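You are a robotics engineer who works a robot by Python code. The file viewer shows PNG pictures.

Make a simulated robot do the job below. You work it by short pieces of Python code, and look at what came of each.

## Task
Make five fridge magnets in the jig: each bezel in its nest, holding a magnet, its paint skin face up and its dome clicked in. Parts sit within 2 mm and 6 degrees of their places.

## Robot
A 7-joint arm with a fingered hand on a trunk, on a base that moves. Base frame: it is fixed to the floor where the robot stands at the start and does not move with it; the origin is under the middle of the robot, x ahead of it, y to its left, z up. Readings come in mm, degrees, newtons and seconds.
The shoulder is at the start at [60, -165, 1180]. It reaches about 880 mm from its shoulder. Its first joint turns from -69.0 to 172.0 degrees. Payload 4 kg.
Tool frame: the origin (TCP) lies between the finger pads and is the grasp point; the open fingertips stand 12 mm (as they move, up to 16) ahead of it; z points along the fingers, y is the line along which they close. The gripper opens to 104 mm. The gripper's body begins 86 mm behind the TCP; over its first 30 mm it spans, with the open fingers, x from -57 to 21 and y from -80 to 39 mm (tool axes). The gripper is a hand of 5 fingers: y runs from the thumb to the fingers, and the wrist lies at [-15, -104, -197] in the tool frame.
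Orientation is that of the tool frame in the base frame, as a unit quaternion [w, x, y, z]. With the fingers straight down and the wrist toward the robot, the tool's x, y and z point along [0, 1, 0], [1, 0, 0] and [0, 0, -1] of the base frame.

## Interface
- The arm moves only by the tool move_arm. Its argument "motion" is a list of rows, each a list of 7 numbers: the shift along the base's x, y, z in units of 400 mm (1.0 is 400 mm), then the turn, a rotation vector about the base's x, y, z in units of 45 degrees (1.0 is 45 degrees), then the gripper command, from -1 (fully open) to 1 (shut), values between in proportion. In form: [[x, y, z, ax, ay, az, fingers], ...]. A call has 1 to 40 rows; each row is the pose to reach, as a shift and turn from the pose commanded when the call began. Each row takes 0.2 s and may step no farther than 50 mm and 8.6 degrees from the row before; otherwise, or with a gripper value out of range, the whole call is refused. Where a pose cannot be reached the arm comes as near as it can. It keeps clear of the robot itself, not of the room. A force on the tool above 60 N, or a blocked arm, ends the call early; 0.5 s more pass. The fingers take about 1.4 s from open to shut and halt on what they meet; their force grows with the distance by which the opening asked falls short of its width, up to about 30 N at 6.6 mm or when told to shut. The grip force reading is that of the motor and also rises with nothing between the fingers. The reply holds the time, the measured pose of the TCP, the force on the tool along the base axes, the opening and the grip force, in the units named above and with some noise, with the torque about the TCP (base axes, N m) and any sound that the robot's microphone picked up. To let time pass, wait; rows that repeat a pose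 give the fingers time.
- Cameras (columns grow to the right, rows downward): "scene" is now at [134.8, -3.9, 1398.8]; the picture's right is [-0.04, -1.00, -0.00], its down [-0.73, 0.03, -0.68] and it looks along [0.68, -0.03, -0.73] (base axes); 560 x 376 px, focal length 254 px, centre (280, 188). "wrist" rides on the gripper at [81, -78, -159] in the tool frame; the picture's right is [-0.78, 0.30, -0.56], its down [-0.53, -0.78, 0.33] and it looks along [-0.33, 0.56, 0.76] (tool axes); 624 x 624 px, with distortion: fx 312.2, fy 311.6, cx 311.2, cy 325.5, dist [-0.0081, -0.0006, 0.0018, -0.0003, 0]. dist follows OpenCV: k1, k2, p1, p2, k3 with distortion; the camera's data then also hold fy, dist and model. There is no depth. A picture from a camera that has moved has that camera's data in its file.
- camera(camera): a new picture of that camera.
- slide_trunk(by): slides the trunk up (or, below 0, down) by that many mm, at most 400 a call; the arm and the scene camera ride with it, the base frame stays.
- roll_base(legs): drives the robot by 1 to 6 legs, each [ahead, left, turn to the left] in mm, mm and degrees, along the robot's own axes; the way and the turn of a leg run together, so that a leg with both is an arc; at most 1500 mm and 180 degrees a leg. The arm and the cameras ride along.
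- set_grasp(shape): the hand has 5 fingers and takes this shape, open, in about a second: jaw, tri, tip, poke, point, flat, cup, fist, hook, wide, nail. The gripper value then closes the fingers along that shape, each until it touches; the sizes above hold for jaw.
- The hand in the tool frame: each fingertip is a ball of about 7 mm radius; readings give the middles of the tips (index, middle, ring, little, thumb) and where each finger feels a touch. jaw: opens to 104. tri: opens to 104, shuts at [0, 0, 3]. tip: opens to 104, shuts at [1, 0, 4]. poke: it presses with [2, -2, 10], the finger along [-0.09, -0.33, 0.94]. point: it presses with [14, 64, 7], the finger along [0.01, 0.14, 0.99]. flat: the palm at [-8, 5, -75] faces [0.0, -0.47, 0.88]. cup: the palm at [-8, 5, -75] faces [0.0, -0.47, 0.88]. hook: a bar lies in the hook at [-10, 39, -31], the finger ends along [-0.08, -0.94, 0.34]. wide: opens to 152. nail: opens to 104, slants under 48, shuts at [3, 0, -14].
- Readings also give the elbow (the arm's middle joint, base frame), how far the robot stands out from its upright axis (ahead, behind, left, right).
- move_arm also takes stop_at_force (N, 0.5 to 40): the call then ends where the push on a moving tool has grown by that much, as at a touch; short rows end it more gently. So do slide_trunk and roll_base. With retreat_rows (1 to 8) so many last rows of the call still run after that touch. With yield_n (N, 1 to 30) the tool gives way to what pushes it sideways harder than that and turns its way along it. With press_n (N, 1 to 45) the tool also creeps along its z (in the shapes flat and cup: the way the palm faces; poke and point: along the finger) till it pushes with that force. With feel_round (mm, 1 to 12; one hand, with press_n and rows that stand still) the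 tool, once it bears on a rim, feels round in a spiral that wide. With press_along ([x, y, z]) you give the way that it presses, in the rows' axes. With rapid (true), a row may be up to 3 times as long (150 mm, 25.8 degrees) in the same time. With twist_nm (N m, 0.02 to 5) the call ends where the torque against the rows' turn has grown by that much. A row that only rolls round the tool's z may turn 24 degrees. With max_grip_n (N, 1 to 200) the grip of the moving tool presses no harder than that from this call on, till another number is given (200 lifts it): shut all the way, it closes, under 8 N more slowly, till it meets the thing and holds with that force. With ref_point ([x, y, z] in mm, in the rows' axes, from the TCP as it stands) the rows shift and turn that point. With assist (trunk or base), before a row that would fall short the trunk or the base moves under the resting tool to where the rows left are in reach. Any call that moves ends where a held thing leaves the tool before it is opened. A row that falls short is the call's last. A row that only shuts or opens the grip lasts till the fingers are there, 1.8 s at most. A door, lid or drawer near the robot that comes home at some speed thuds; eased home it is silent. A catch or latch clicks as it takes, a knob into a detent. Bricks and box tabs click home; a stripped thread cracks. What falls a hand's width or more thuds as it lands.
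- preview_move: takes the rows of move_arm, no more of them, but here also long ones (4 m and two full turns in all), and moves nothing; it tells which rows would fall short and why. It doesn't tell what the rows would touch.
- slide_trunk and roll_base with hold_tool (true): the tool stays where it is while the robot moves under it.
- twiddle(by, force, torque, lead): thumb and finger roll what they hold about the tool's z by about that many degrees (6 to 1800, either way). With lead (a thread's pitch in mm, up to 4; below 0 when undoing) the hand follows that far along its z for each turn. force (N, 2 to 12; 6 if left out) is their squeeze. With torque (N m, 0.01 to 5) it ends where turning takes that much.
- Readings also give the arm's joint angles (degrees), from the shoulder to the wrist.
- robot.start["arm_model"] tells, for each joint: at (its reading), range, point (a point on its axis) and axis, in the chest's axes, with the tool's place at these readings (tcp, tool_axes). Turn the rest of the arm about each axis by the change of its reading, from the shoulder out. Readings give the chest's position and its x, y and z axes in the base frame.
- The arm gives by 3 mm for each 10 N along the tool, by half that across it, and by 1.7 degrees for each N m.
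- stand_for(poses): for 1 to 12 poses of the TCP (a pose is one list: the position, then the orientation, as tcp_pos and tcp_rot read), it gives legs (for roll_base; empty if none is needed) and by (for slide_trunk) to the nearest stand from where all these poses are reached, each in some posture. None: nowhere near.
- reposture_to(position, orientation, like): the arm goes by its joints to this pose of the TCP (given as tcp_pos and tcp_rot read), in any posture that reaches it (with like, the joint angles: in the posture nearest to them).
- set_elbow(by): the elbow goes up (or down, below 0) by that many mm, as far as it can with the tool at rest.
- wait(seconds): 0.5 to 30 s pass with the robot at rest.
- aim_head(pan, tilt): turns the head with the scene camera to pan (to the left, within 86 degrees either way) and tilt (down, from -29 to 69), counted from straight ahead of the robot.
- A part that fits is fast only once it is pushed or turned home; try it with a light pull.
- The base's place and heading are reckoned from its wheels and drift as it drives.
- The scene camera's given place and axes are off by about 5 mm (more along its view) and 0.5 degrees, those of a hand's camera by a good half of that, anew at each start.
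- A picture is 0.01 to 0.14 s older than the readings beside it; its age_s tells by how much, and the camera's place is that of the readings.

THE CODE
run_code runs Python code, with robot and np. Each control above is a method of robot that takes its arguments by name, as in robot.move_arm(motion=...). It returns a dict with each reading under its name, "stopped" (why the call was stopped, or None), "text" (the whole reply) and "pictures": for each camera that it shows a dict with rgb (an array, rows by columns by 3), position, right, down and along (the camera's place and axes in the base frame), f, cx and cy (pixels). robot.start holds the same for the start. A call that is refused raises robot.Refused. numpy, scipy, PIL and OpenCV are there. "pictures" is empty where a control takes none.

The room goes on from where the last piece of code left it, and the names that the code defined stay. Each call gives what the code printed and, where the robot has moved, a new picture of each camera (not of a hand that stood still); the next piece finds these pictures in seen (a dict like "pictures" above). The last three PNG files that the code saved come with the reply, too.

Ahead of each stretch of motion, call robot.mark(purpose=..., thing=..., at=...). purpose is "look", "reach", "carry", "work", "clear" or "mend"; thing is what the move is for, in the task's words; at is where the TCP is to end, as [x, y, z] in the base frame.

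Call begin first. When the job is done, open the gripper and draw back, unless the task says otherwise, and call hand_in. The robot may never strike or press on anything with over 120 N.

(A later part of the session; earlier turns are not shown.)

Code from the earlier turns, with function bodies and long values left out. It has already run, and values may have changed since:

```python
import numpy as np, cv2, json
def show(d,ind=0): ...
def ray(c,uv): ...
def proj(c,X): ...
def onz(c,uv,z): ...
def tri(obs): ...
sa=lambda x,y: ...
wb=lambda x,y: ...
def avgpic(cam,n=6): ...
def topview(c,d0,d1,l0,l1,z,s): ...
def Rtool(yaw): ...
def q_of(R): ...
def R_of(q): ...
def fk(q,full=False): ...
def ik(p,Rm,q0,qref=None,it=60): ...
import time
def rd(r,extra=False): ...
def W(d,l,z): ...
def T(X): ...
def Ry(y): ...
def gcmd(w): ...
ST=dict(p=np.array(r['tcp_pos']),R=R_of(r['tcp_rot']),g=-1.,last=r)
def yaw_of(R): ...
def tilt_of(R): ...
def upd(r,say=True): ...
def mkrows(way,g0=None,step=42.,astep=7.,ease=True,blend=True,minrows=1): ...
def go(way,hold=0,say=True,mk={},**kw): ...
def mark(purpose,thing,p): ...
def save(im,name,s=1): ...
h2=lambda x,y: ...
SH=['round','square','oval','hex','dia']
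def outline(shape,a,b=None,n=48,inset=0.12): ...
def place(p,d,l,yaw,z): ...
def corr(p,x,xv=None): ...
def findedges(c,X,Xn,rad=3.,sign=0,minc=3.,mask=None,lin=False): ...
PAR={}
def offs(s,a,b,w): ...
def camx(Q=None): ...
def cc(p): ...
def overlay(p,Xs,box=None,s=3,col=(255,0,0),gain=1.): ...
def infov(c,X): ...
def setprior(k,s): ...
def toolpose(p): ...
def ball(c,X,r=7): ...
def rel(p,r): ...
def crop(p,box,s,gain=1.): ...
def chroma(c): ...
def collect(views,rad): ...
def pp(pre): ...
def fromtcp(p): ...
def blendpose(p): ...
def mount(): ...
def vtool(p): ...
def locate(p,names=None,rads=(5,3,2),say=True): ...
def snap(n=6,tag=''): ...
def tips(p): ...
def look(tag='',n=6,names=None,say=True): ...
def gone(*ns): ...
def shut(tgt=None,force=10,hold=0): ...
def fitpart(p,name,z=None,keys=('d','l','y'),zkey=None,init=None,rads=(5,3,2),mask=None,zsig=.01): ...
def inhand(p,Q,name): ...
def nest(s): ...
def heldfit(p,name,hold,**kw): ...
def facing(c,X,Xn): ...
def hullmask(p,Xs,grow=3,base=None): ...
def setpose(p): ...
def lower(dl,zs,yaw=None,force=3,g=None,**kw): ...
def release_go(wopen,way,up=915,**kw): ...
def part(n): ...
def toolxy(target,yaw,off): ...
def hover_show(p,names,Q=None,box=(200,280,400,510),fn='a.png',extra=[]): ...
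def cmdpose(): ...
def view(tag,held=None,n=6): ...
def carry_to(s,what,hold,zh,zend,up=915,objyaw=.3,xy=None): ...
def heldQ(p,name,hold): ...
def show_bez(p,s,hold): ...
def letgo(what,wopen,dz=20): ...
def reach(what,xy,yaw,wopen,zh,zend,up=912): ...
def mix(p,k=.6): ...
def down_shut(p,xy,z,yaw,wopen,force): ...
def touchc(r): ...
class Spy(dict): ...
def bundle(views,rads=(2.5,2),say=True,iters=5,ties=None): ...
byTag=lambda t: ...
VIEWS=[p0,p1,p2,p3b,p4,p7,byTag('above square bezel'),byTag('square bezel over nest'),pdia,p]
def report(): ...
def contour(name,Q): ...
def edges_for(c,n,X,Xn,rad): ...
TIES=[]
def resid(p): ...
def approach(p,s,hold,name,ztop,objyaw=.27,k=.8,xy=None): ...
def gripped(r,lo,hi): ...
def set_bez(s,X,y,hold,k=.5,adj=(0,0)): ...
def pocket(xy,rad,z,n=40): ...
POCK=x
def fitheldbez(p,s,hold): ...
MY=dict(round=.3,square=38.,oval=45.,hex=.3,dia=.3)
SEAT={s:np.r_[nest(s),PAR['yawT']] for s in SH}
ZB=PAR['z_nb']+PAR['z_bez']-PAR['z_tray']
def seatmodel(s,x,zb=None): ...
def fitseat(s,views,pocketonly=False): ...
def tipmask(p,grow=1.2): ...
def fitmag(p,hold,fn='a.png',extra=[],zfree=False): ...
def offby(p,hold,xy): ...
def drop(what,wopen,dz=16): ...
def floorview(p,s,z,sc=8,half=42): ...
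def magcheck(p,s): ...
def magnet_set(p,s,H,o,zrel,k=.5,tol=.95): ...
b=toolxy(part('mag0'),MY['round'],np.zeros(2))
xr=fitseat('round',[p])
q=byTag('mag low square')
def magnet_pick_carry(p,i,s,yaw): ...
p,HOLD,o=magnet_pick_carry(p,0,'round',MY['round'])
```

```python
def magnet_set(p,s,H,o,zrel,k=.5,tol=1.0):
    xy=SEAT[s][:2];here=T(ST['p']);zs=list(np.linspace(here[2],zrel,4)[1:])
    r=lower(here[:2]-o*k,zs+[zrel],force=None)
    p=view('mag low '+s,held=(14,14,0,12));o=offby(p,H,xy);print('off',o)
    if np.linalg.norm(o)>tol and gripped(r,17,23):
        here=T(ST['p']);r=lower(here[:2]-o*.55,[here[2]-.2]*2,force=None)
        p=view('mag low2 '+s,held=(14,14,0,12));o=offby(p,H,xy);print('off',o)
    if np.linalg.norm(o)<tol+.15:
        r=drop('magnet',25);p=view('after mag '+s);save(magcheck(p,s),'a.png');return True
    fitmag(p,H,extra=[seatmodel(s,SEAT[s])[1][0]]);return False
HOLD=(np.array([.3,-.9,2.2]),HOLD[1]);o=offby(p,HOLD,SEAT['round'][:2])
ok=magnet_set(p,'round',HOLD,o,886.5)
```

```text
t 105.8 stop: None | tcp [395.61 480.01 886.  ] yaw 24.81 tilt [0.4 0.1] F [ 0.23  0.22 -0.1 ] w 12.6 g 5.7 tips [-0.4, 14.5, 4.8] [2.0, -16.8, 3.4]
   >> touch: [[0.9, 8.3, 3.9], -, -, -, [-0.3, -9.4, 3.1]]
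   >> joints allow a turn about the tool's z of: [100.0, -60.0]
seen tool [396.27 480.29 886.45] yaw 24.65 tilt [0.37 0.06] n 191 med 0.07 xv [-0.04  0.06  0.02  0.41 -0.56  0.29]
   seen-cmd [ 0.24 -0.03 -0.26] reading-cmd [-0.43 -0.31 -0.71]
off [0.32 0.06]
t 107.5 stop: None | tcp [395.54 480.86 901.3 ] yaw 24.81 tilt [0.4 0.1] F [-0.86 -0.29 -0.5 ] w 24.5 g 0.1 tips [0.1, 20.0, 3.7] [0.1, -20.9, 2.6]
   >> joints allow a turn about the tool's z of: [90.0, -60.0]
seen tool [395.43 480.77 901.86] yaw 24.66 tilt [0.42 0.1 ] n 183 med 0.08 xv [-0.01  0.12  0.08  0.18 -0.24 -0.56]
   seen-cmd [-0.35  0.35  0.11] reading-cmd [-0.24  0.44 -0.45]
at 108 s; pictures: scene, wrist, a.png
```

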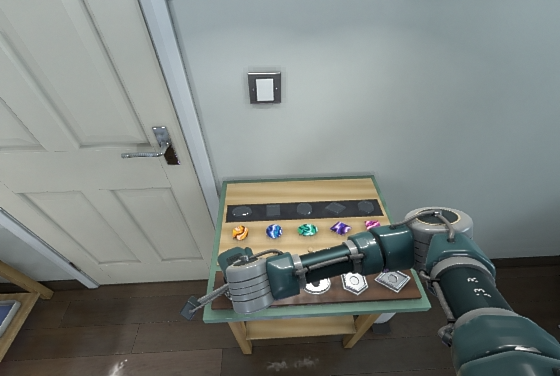

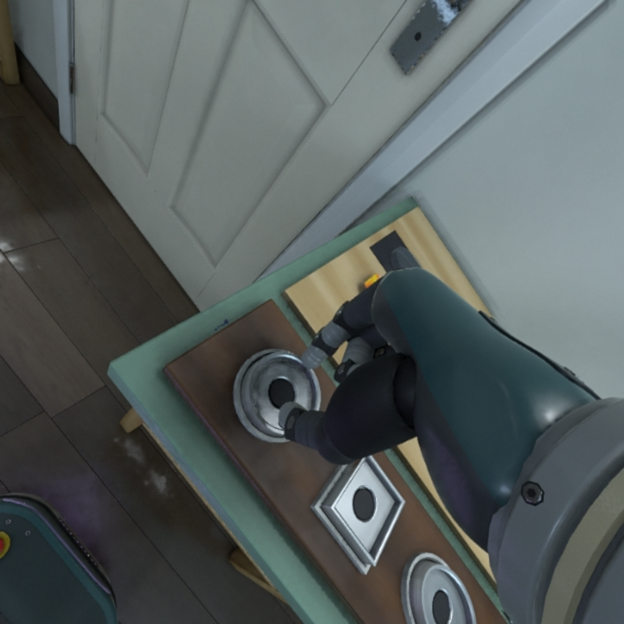

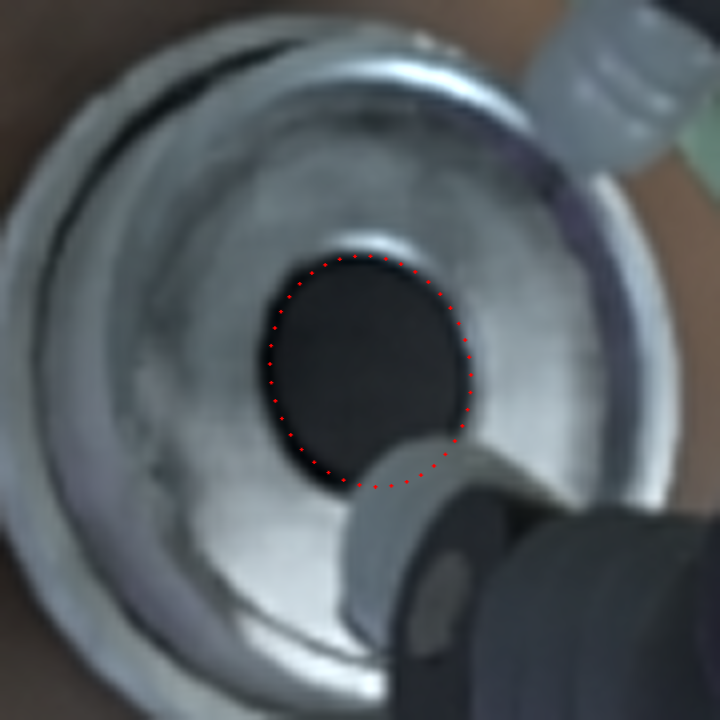

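```python
MY['hex']=5.
b=toolxy(part('mag3'),MY['hex'],np.zeros(2))
r=reach('magnet for the hexagon bezel',b,MY['hex'],33,888,874,up=905)
p=view('above mag3');Q=fitpart(p,'mag3',keys=('d','l'));print(b);VIEWS.append(p);pm3=p
try: xh=fitseat('hex',[p])
except Exception as e: xh=None
if xh is not None and np.linalg.norm(xh[:2]-SEAT['hex'][:2])<1.2: SEAT['hex']=(xh+SEAT['hex'])/2
if np.linalg.norm(T(ST['p'])[:2]-b)<3.5:
    p,HOLD,o=magnet_pick_carry(p,3,'hex',MY['hex'])
    if p is not None: save(magcheck(p,'oval'),'c.png')
```

```text
t 109.9 stop: None | tcp [495.27 181.9  888.4 ] yaw 5.26 tilt [-0.14  0.21] F [ 0.7  -0.55 -0.1 ] w 31.2 g 0.0 tips [0.2, 23.1, 3.8] [-0.3, -24.2, 2.6]
   >> joints allow a turn about the tool's z of: [120.0, -30.0]
seen tool [494.21 181.95 887.64] yaw 5.18 tilt [-0.18  0.17] n 404 med 0.16 xv [-0.06  0.03 -0.04 -0.16  0.5  -0.12]
   seen-cmd [ 0.43  0.81 -0.46] reading-cmd [1.48 0.76 0.3 ]
mag3 fit [493.72 181.11 871.39] n 14 med 0.03
[493.74 181.  ]
hex ['above mag3'] off [ 0.05 -0.43] 18 0.14
t 112.0 stop: None | tcp [494.65 180.4  873.2 ] yaw 5.26 tilt [-0.14  0.21] F [ 0.08 -0.4   0.5 ] w 15.1 g 5.7 tips [0.1, 14.9, 4.6] [0.3, -15.3, 3.2]
   >> mean force: [-0.05, 0.14, 0.38]
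   >> touch: [[-0.1, 10.1, 3.5], -, -, -, [0.5, -8.2, 3.5]]
   >> joints allow a turn about the tool's z of: [120.0, -30.0]
seen tool [494.09 180.96 872.49] yaw 5.18 tilt [-0.12  0.15] n 372 med 0.18 xv [ 0.04  0.03  0.03 -0.15  0.06  0.02]
   seen-cmd [ 0.46  0.69 -1.71] reading-cmd [ 1.03  0.12 -1.  ]
magnet at [494.38 181.41 871.39] moved [0.47 0.43 0.  ] [6, 13] med 0.11 hold [0.42 0.33 1.1 ]
t 113.4 stop: None | tcp [395.92 180.07 890.3 ] yaw 4.68 tilt [-0.07 -0.36] F [-1.12 -0.2  -0.1 ] w 14.9 g 6.1 tips [0.1, 14.9, 4.6] [0.3, -15.3, 3.2]
   >> touch: [[-0.2, 10.2, 3.3], -, -, -, [1.2, -9.3, 2.5]]
   >> joints allow a turn about the tool's z of: [100.0, -30.0]
seen tool [396.   180.08 890.88] yaw 4.66 tilt [-0.   -0.31] n 409 med 0.16 xv [ 0.05  0.04  0.09  0.28 -0.64 -0.47]
   seen-cmd [-0.23 -0.1  -0.12] reading-cmd [-0.31 -0.1  -0.7 ]
magnet at [396.29 180.74 889.78] moved [-0.    0.22  0.  ] [5, 14] med 0.16 hold [0.64 0.35 1.09]
off [-0.22  0.12] by hold [-0.22 -0.11]
at 113 s; pictures: scene, wrist, b.png, a.png, c.png
```

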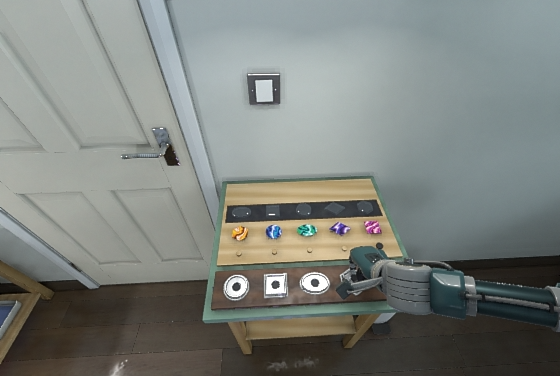

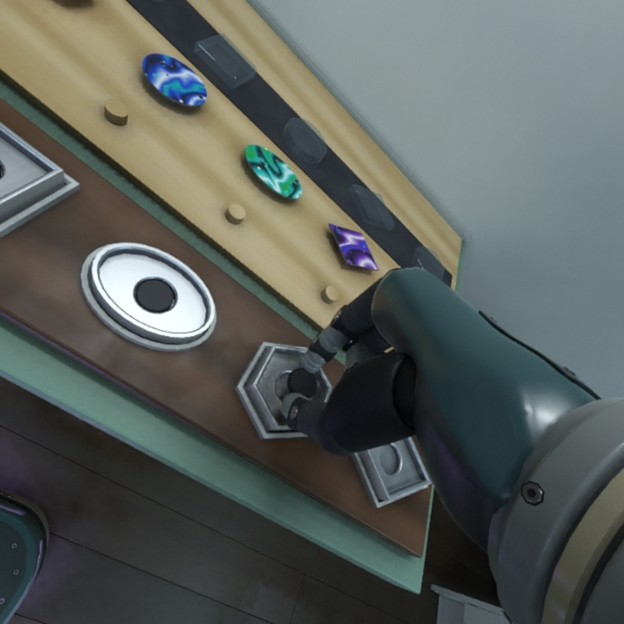

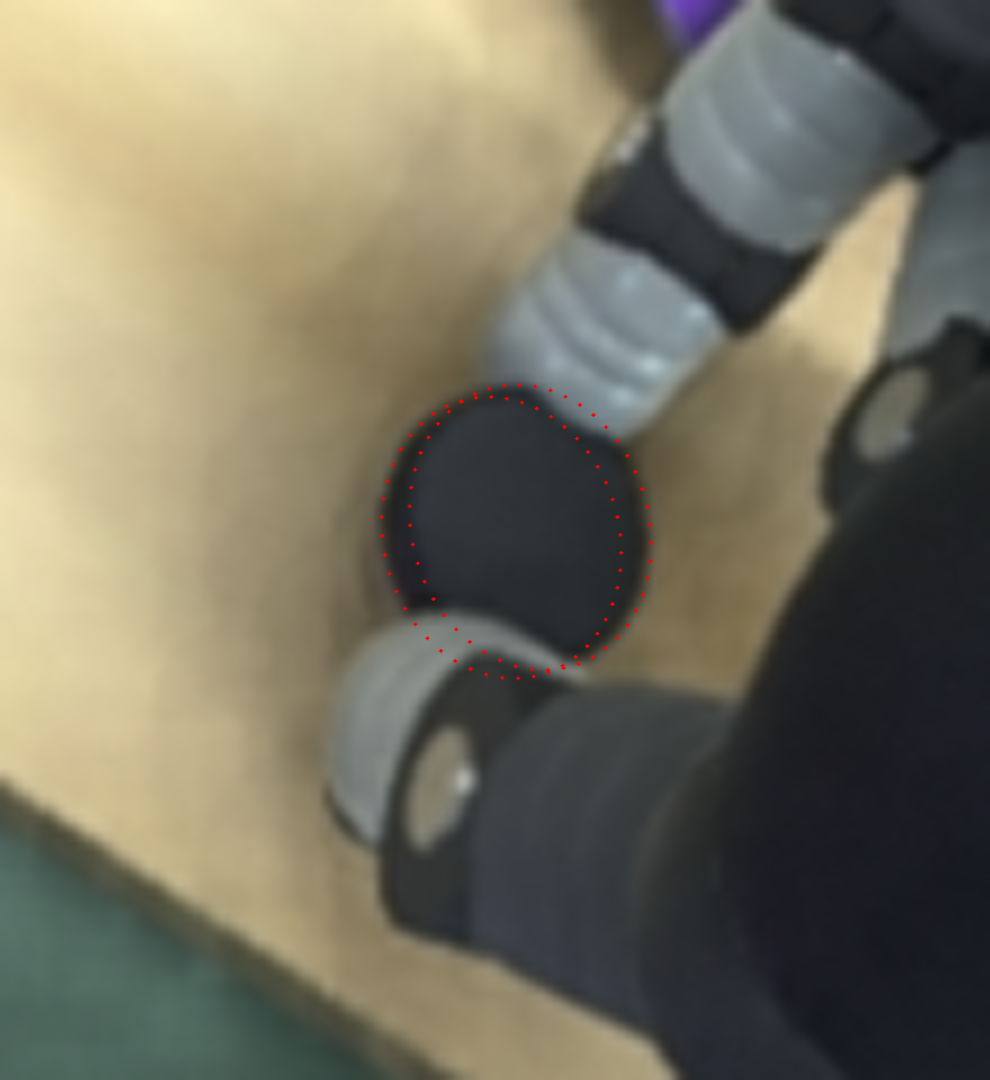

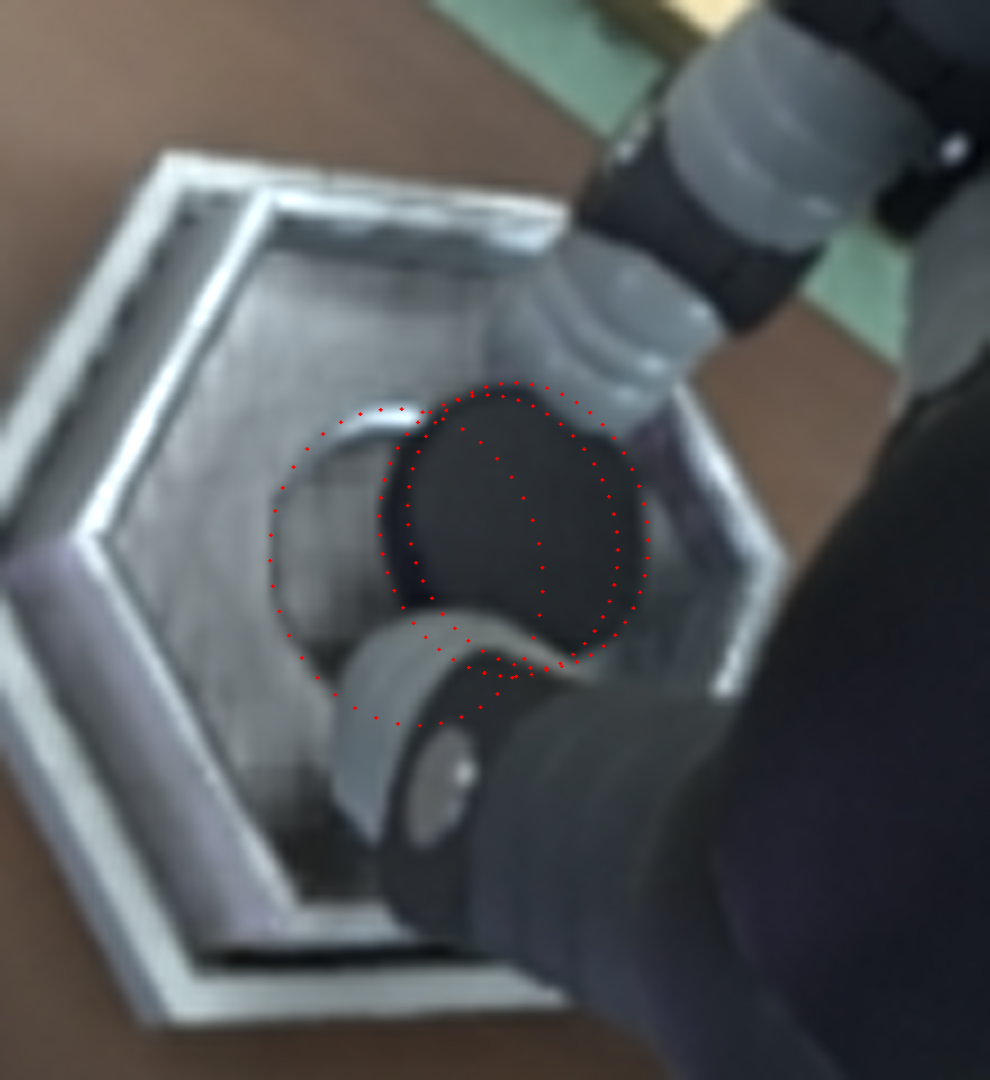

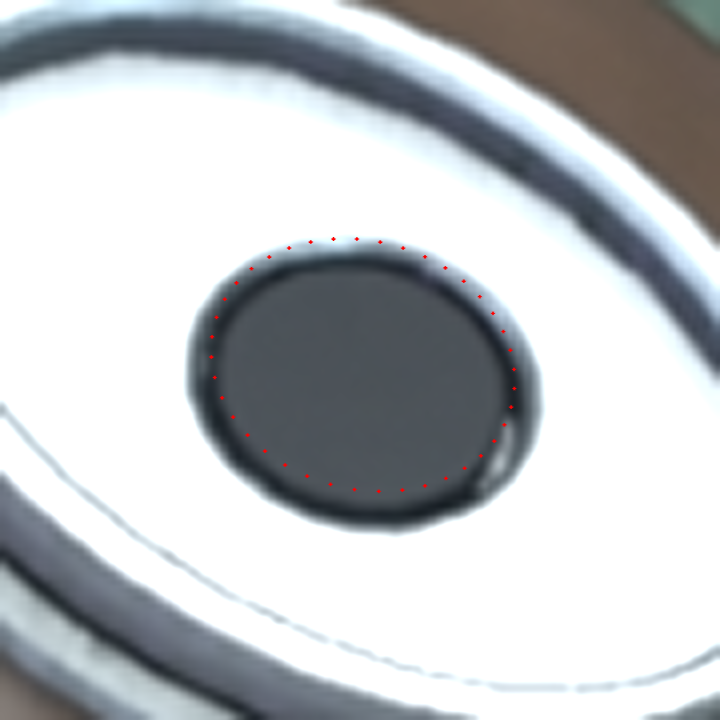

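```python
VIEWS.append(p)
xd=fitseat('dia',[p])
ok=magnet_set(p,'hex',HOLD,o,886.)
if ok:
    MY['dia']=3.
    b=toolxy(part('mag4'),MY['dia'],np.zeros(2))
    r=reach('magnet for the diamond bezel',b,MY['dia'],33,888,874,up=902)
    p=view('above mag4');Q=fitpart(p,'mag4',keys=('d','l'));print(b);VIEWS.append(p)
    xd2=fitseat('dia',[p]);save(magcheck(p,'hex'),'b.png')
```

```text
t 114.5 stop: None | tcp [395.05 179.33 884.9 ] yaw 4.68 tilt [-0.07 -0.36] F [-0.45 -0.21 -0.3 ] w 14.9 g 6.0 tips [0.1, 14.9, 4.6] [0.3, -15.3, 3.2]
   >> touch: [[-0.2, 10.4, 4.3], -, -, -, [1.6, -8.5, 2.4]]
   >> joints allow a turn about the tool's z of: [100.0, -40.0]
seen tool [395.7  180.24 885.45] yaw 4.67 tilt [-0.06 -0.3 ] n 421 med 0.16 xv [ 0.05  0.04  0.05  0.59 -0.5  -0.31]
   seen-cmd [-0.62  0.02 -0.65] reading-cmd [-1.27 -0.89 -1.2 ]
off [-0.51  0.05]
t 116.4 stop: None | tcp [395.38 179.82 901.  ] yaw 4.68 tilt [-0.07 -0.36] F [0.72 0.34 0.3 ] w 25.4 g 0.1 tips [-0.2, 20.2, 4.5] [-0.5, -21.5, 3.1]
   >> joints allow a turn about the tool's z of: [100.0, -30.0]
seen tool [395.65 180.03 902.48] yaw 4.64 tilt [-0.06 -0.32] n 403 med 0.16 xv [ 0.01  0.    0.04  0.26 -0.52 -0.36]
   seen-cmd [-0.63 -0.78  0.48] reading-cmd [-0.9 -1.  -1. ]
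t 117.9 stop: None | tcp [496.06  81.95 887.9 ] yaw 3.13 tilt [0. 0.] F [-0.16 -1.07  0.2 ] w 33.0 g 0.0 tips [0.4, 24.0, 4.3] [-0.2, -24.9, 3.6]
   >> joints allow a turn about the tool's z of: [140.0, -10.0]
seen tool [495.37  82.2  887.8 ] yaw 3.01 tilt [-0.06  0.06] n 387 med 0.20 xv [-0.07 -0.04  0.02  0.09 -0.29 -0.04]
   seen-cmd [ 1.3   1.7  -0.35] reading-cmd [ 1.99  1.46 -0.25]
mag4 fit [494.12  81.01 871.39] n 13 med 0.06
[494.2   81.01]
dia ['above mag4'] off [-0.59  0.06] 19 0.13
at 118 s; pictures: scene, wrist, a.png, b.png
```

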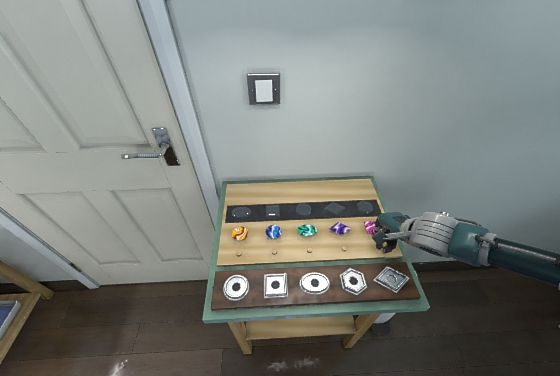

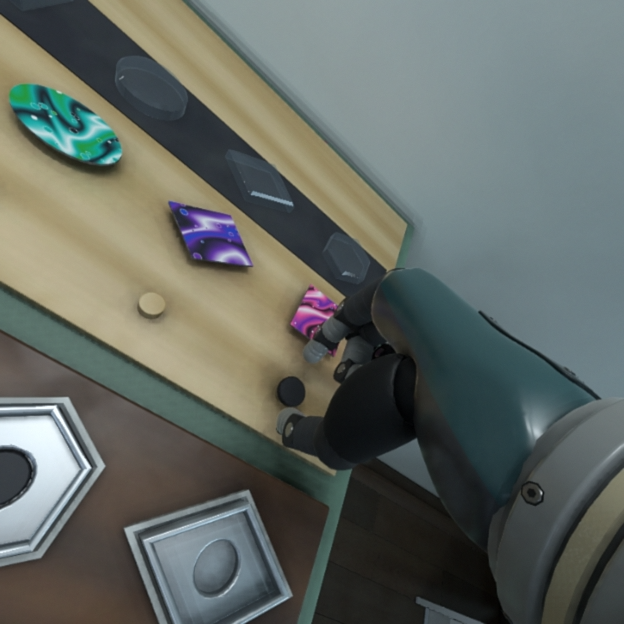

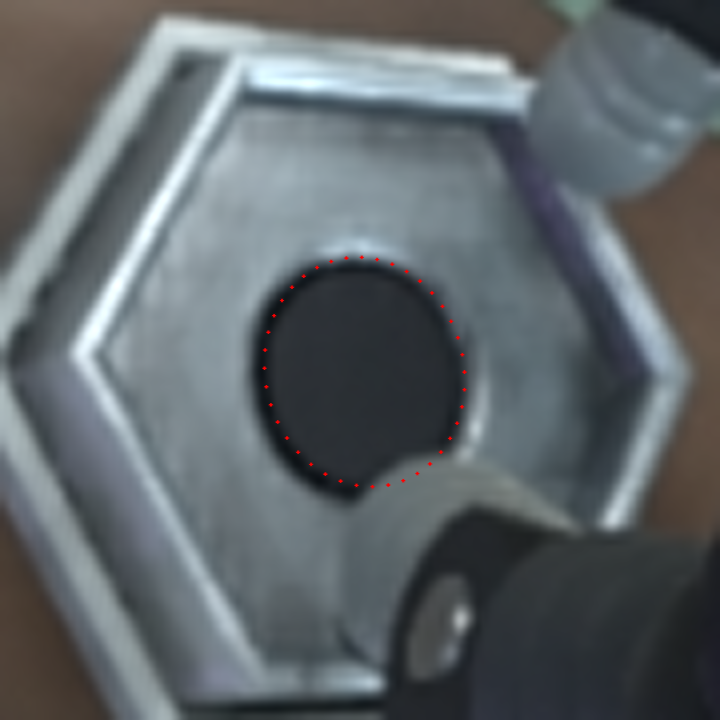

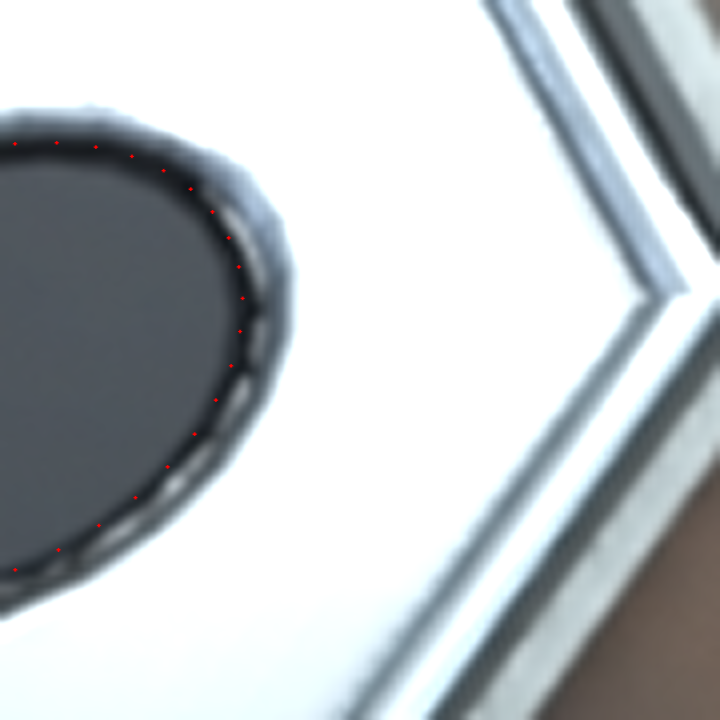

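```python
SOFF={s:SEAT[s][:2]-nest(s) for s in SH}
t0=time.time();sd=bundle(VIEWS,rads=(2,1.5),ties=TIES,say=True);print(time.time()-t0);pp(('c','z_','h_','yaw','nw','r_','mat','tray'));print([nest(s) for s in SH])
ZB=PAR['z_nb']+PAR['z_bez']-PAR['z_tray'];print('ZB',ZB)
for s in SH: SEAT[s][:2]=nest(s)+SOFF[s]
resid(p)
xd2=fitseat('dia',[p]);locate(byTag('hex bezel over nest'),say=False,rads=(2,1.5));xd=fitseat('dia',[byTag('hex bezel over nest')])
SEAT['dia']=(2*xd2+xd)/3
locate(p,rads=(2,1.5))
p,HOLD,o=magnet_pick_carry(p,4,'dia',MY['dia'])
```

```text
stand 436 0.11 [-0.02  0.05  0.01  0.25 -0.05  0.67]
in1 657 0.11 [ 0.06  0.04  0.02  0.43  0.13 -0.27]
in2 707 0.12 [-0.04  0.02  0.05 -0.05 -0.23 -0.42]
over round bezel b 352 0.13 [-0.02 -0.05 -0.03 -0.4  -0.41  0.03]
above round bezel 314 0.13 [ 0.03 -0.02 -0.09  0.13  0.82  0.19]
round bezel over nest 442 0.13 [ 0.04  0.01  0.05  0.01 -0.    0.41]
above square bezel 270 0.11 [ 0.04 -0.04  0.02 -0.17  0.66  0.96]
square bezel over nest 558 0.12 [-0.01  0.    0.03 -0.17 -0.1  -0.32]
above dia bezel 309 0.11 [ 0.    0.01 -0.   -0.38 -0.53 -1.26]
dia bezel over nest 597 0.18 [-0.03 -0.01  0.01  0.1  -0.48  0.36]
above hex bezel 330 0.09 [ 0.05 -0.04 -0.04 -0.23 -0.34  0.04]
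hex bezel over nest 615 0.14 [ 0.05 -0.04 -0.04  0.01  0.74 -0.41]
oval bezel over nest 534 0.12 [ 0.01  0.04 -0.03 -0.51  0.29  0.52]
above mag2 511 0.10 [-0.04 -0.02  0.01 -0.37  0.16 -0.1 ]
mag2 over oval 380 0.10 [ 0.    0.04 -0.04 -0.1   0.51  0.18]
above mag1 328 0.12 [-0.1  -0.01  0.01  0.91 -1.03  0.12]
above mag0 197 0.10 [-0.05  0.01 -0.02  0.65 -0.28  0.02]
above mag3 403 0.13 [-0.04  0.02 -0.04 -0.21  0.61 -0.13]
mag3 over hex 403 0.13 [ 0.07  0.03  0.09  0.22 -0.57 -0.4 ]
above mag4 383 0.14 [-0.02 -0.05  0.02  0.03 -0.14  0.12]
6.565218687057495
c0=-0.05(0.04) c1=-0.17(0.03) c2=-0.22(0.04) c3=0.90(0.26) c4=-0.21(0.25) c5=-0.06(0.28) yawT=0.28(0.04) z_nest=869.30(0.34) z_skin=869.07(0.34) z_mag=871.38(0.34) z_tray=859.00(0.35) z_mat=860.25(0.34) r_mag=9.80(0.05) mat_d=637.67(0.29) mat_l=281.59(0.30) mat_a=249.87(0.06) mat_b=35.33(0.04) tray_d=617.98(0.30) tray_l=281.50(0.30) tray_a=259.71(0.08) tray_b=154.72(0.07) nw=3.67(0.07) z_bez=873.62(0.35) h_dome=9.53(0.07) z_jig=862.95(5.00) z_nb=864.57(0.33)
[array([395.22, 480.41]), array([395.7 , 380.42]), array([396.16, 280.43]), array([396.61, 180.43]), array([397.11,  80.42])]
ZB 879.1912885504379
mat n74 m0.02 s0.13; tray n71 m-0.03 s0.11; nest_hex n23 m0.28 s0.17; nest_dia n9 m0.03 s0.06; skin_square n14 m-0.10 s0.29; skin_oval n31 m0.00 s0.46; skin_dia n24 m-0.06 s0.14; mag4 n14 m-0.03 s0.34; dome_round n16 m0.24 s0.39; dome_hex n12 m0.07 s0.51; dome_dia n22 m-0.25 s0.43; domeb_round n22 m0.06 s0.27; domeb_square n10 m0.18 s0.20; domeb_hex n17 m0.15 s0.25; domeb_dia n24 m0.22 s0.13; 
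dia ['above mag4'] off [-0.47  0.05] 19 0.13
dia ['hex bezel over nest'] off [-0.7   0.93] 17 0.11
seen tool [495.46  82.21 887.62] yaw 3.04 tilt [-0.04  0.09] n 383 med 0.13 xv [-0.03 -0.06  0.02  0.05 -0.17  0.11]
t 120.2 stop: None | tcp [493.67  81.38 873.  ] yaw 3.03 tilt [0.02 0.26] F [-0.89  0.02 -0.1 ] w 14.3 g 5.9 tips [1.2, 13.0, 3.5] [0.0, -15.8, 3.3]
   >> mean force: [-0.04, 0.0, 0.17]
   >> touch: [[0.0, 10.0, 4.4], -, -, -, [-2.0, -9.4, 3.1]]
   >> joints allow a turn about the tool's z of: [140.0, -10.0]
seen tool [493.68  81.36 872.61] yaw 2.98 tilt [0.02 0.05] n 352 med 0.15 xv [-0.09  0.07 -0.03 -0.2   0.24 -0.06]
   seen-cmd [-0.59  1.34 -0.39] reading-cmd [-0.6   1.36 -0.  ]
magnet at [494.09  79.98 871.38] moved [ 0.17 -1.16  0.  ] [7, 12] med 0.16 hold [-1.41  0.33  1.23]
t 121.8 stop: None | tcp [395.59  82.03 891.  ] yaw 3.03 tilt [0.02 0.26] F [ 0.27 -0.1  -0.4 ] w 12.7 g 3.4 tips [-0.4, 14.5, 4.6] [1.2, -14.7, 3.3]
   >> touch: [[-1.0, 10.3, 3.8], -, -, -, [-0.2, -8.7, 2.5]]
   >> joints allow a turn about the tool's z of: [120.0, -10.0]
seen tool [395.38  81.61 890.8 ] yaw 2.97 tilt [0.1  0.05] n 442 med 0.12 xv [-0.04  0.07 -0.03 -0.16  0.15 -0.74]
   seen-cmd [ 0.01 -0.75 -0.25] reading-cmd [ 0.23 -0.33 -0.05]
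magnet at [396.2   80.4  889.56] moved [0.42 0.18 0.  ] [3, 11] med 0.15 hold [-1.25  0.76  1.23]
off [-0.36 -0.36] by hold [-0.78 -0.55]
at 122 s; pictures: scene, wrist, b.png, a.png
```

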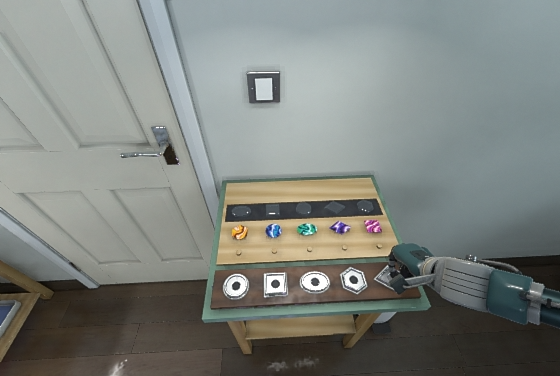

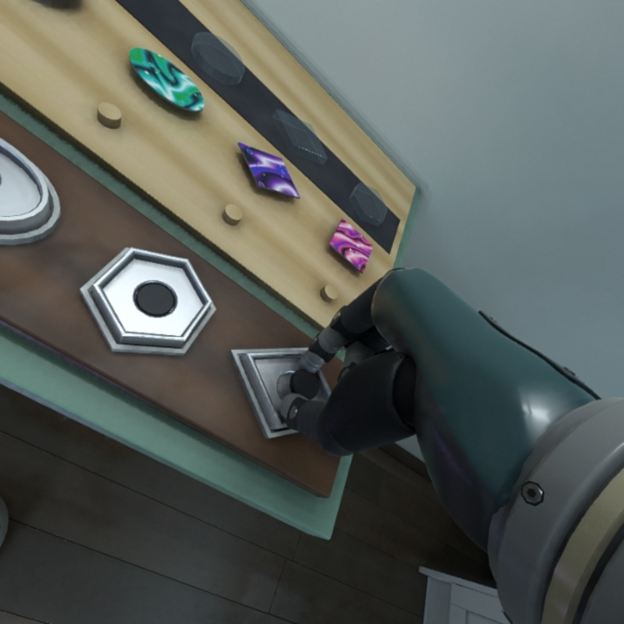

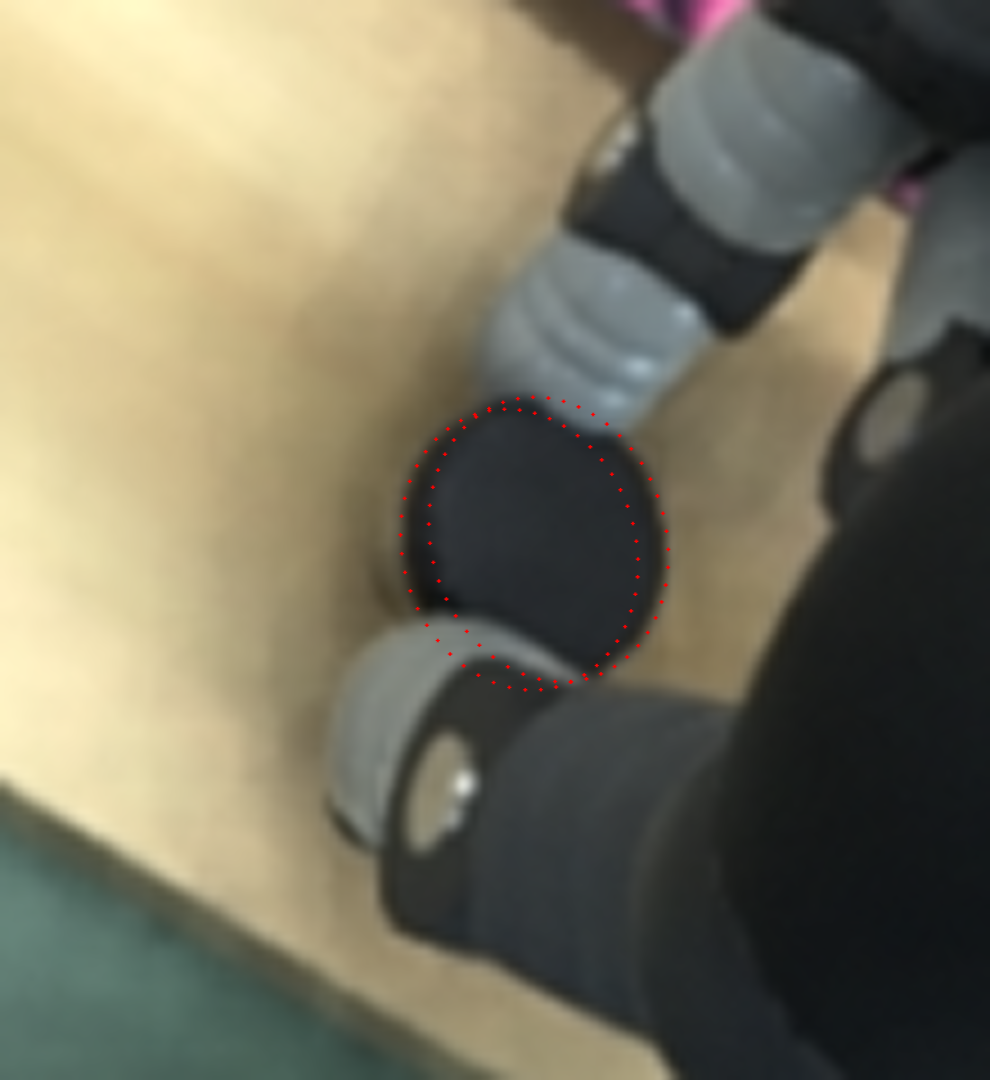

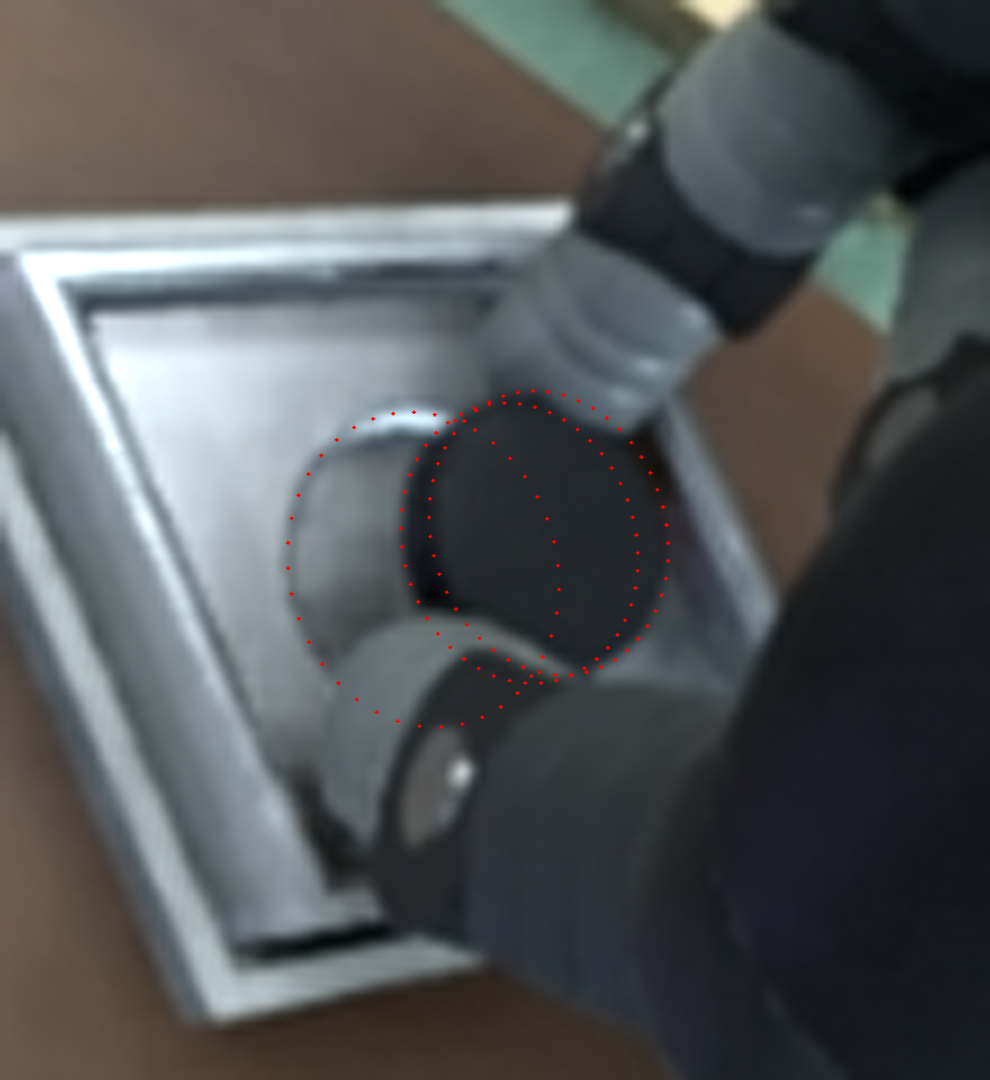

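```python
VIEWS.append(p)
HOLD=(np.array([-1.3,.65,1.23]),HOLD[1]);o=offby(p,HOLD,SEAT['dia'][:2])
ok=magnet_set(p,'dia',HOLD,o,887.)
q=byTag('dia bezel over nest');q2=byTag('mag4 over dia')
save(np.hstack([crop(q,(330,190,400,275),9,1.8)[:720],crop(q2,(225,125,315,215),8,1.8)]),'b.png')
```

```text
t 122.7 stop: None | tcp [395.59  82.25 885.7 ] yaw 3.03 tilt [0.02 0.26] F [ 0.06  0.58 -0.9 ] w 13.3 g 4.3 tips [0.4, 14.8, 3.3] [0.1, -15.8, 2.5]
   >> touch: [[-0.9, 9.7, 3.8], -, -, -, [-0.6, -10.2, 2.9]]
   >> joints allow a turn about the tool's z of: [120.0, -10.0]
seen tool [396.19  81.94 886.96] yaw 2.96 tilt [0.08 0.09] n 435 med 0.12 xv [-0.05  0.03 -0.    0.26 -0.35 -0.33]
   seen-cmd [ 0.71 -0.23  0.26] reading-cmd [ 0.11  0.08 -1.  ]
off [ 0.35 -0.09]
t 124.6 stop: None | tcp [394.84  82.67 902.3 ] yaw 3.03 tilt [0.02 0.26] F [ 0.26 -0.32  0.2 ] w 25.9 g 0.1 tips [1.1, 14.9, 2.7] [0.1, -16.0, 1.7]
   >> joints allow a turn about the tool's z of: [120.0, -10.0]
seen tool [394.26  82.28 902.54] yaw 2.93 tilt [0.04 0.04] n 462 med 0.13 xv [-0.04  0.11 -0.06 -0.04  0.24 -0.33]
   seen-cmd [-1.25 -0.08 -0.46] reading-cmd [-0.67  0.31 -0.7 ]
at 125 s; pictures: scene, wrist, a.png, b.png
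```

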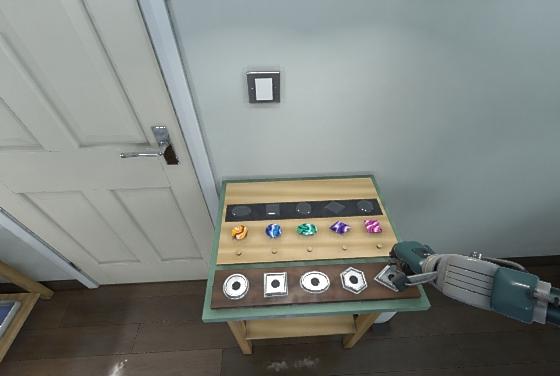

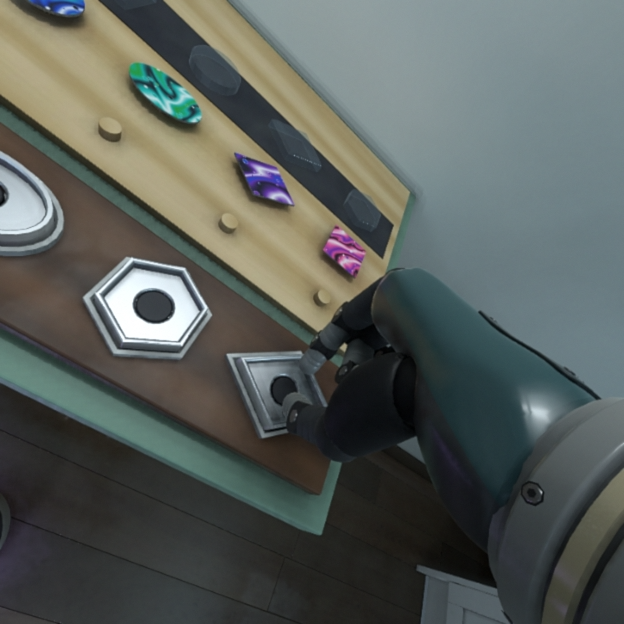

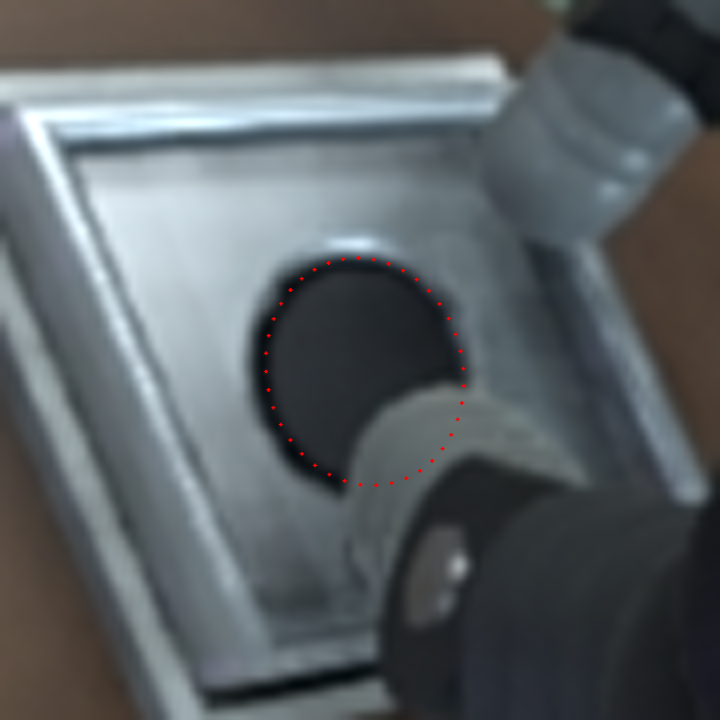

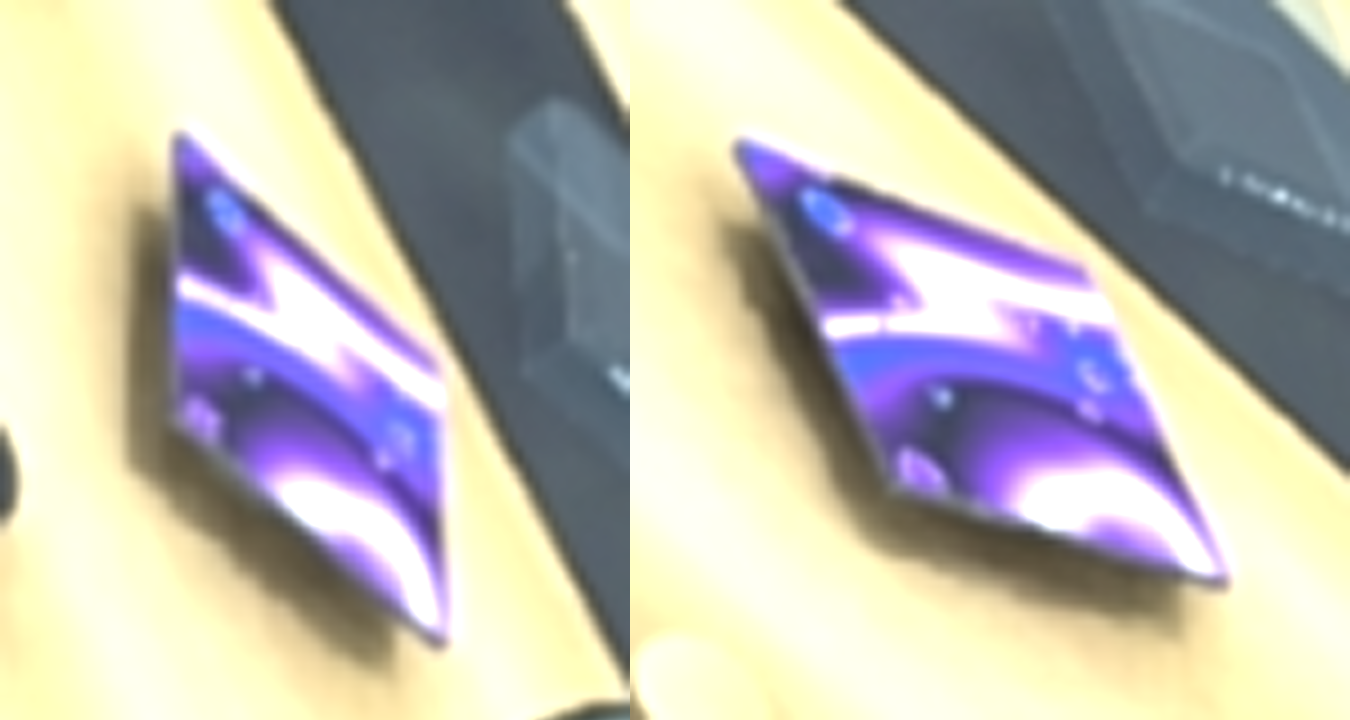

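```python
def tv(q,ctr,z,half=40,sc=10,gain=1.,outl=[]):
    c=dict(cc(q));c['rgb']=c['rgb']*gain
    im=topview(c,ctr[0]-half,ctr[0]+half,ctr[1]-half,ctr[1]+half,z,sc).copy()
    for X in outl:
        Xt=T(X)
        for x in Xt: cv2.circle(im,(int(((ctr[1]+half-x[1])*sc-.5)*8),int(((ctr[0]+half-x[0])*sc-.5)*8)),10,(255,0,0),-1,cv2.LINE_AA,3)
    return im
def shp(s,x,w,z=0,n=48,ins=.12):
    o,nn=outline(s,*offs(s,PAR['dome_%s_a'%s],PAR['dome_%s_b'%s],w),n,ins);return place(o,x[0],x[1],x[2],z),place(o+nn,x[0],x[1],x[2],z)
q=byTag('above mag1');print(T(cc(q)['position']))
x=SEAT['square']
save(np.hstack([tv(q,x,ZB,32,11,1.,[shp('square',x,0)[0],shp('square',x,3.5)[0]]),tv(q,x,ZB-6,32,11,1.,[shp('square',x,0)[0]])]),'a.png')
q=byTag('above mag2');print(T(cc(q)['position']));x=np.r_[nest('oval')+[.36,.4],.3]
save(np.hstack([tv(q,x,ZB,40,9,.9,[shp('oval',x,0)[0],shp('oval',x,3.5)[0]]),tv(q,x,ZB-6,40,9,.9,[shp('oval',x,0)[0]])]),'b.png')
q=byTag('mag4 over dia');x=np.r_[part('skin_dia'),.3]
save(overlay(q,[shp('dia',x,-3,PAR['z_tray'])[0],shp('dia',x,0,PAR['z_skin'])[0],shp('dia',x,0,PAR['z_skin']-2)[0]],(225,125,315,215),10,gain=1.5),'c.png')
```

```text
[ 381.15  395.51 1047.25]
[ 380.86  282.9  1048.58]
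at 125 s; pictures: a.png, b.png, c.png
```

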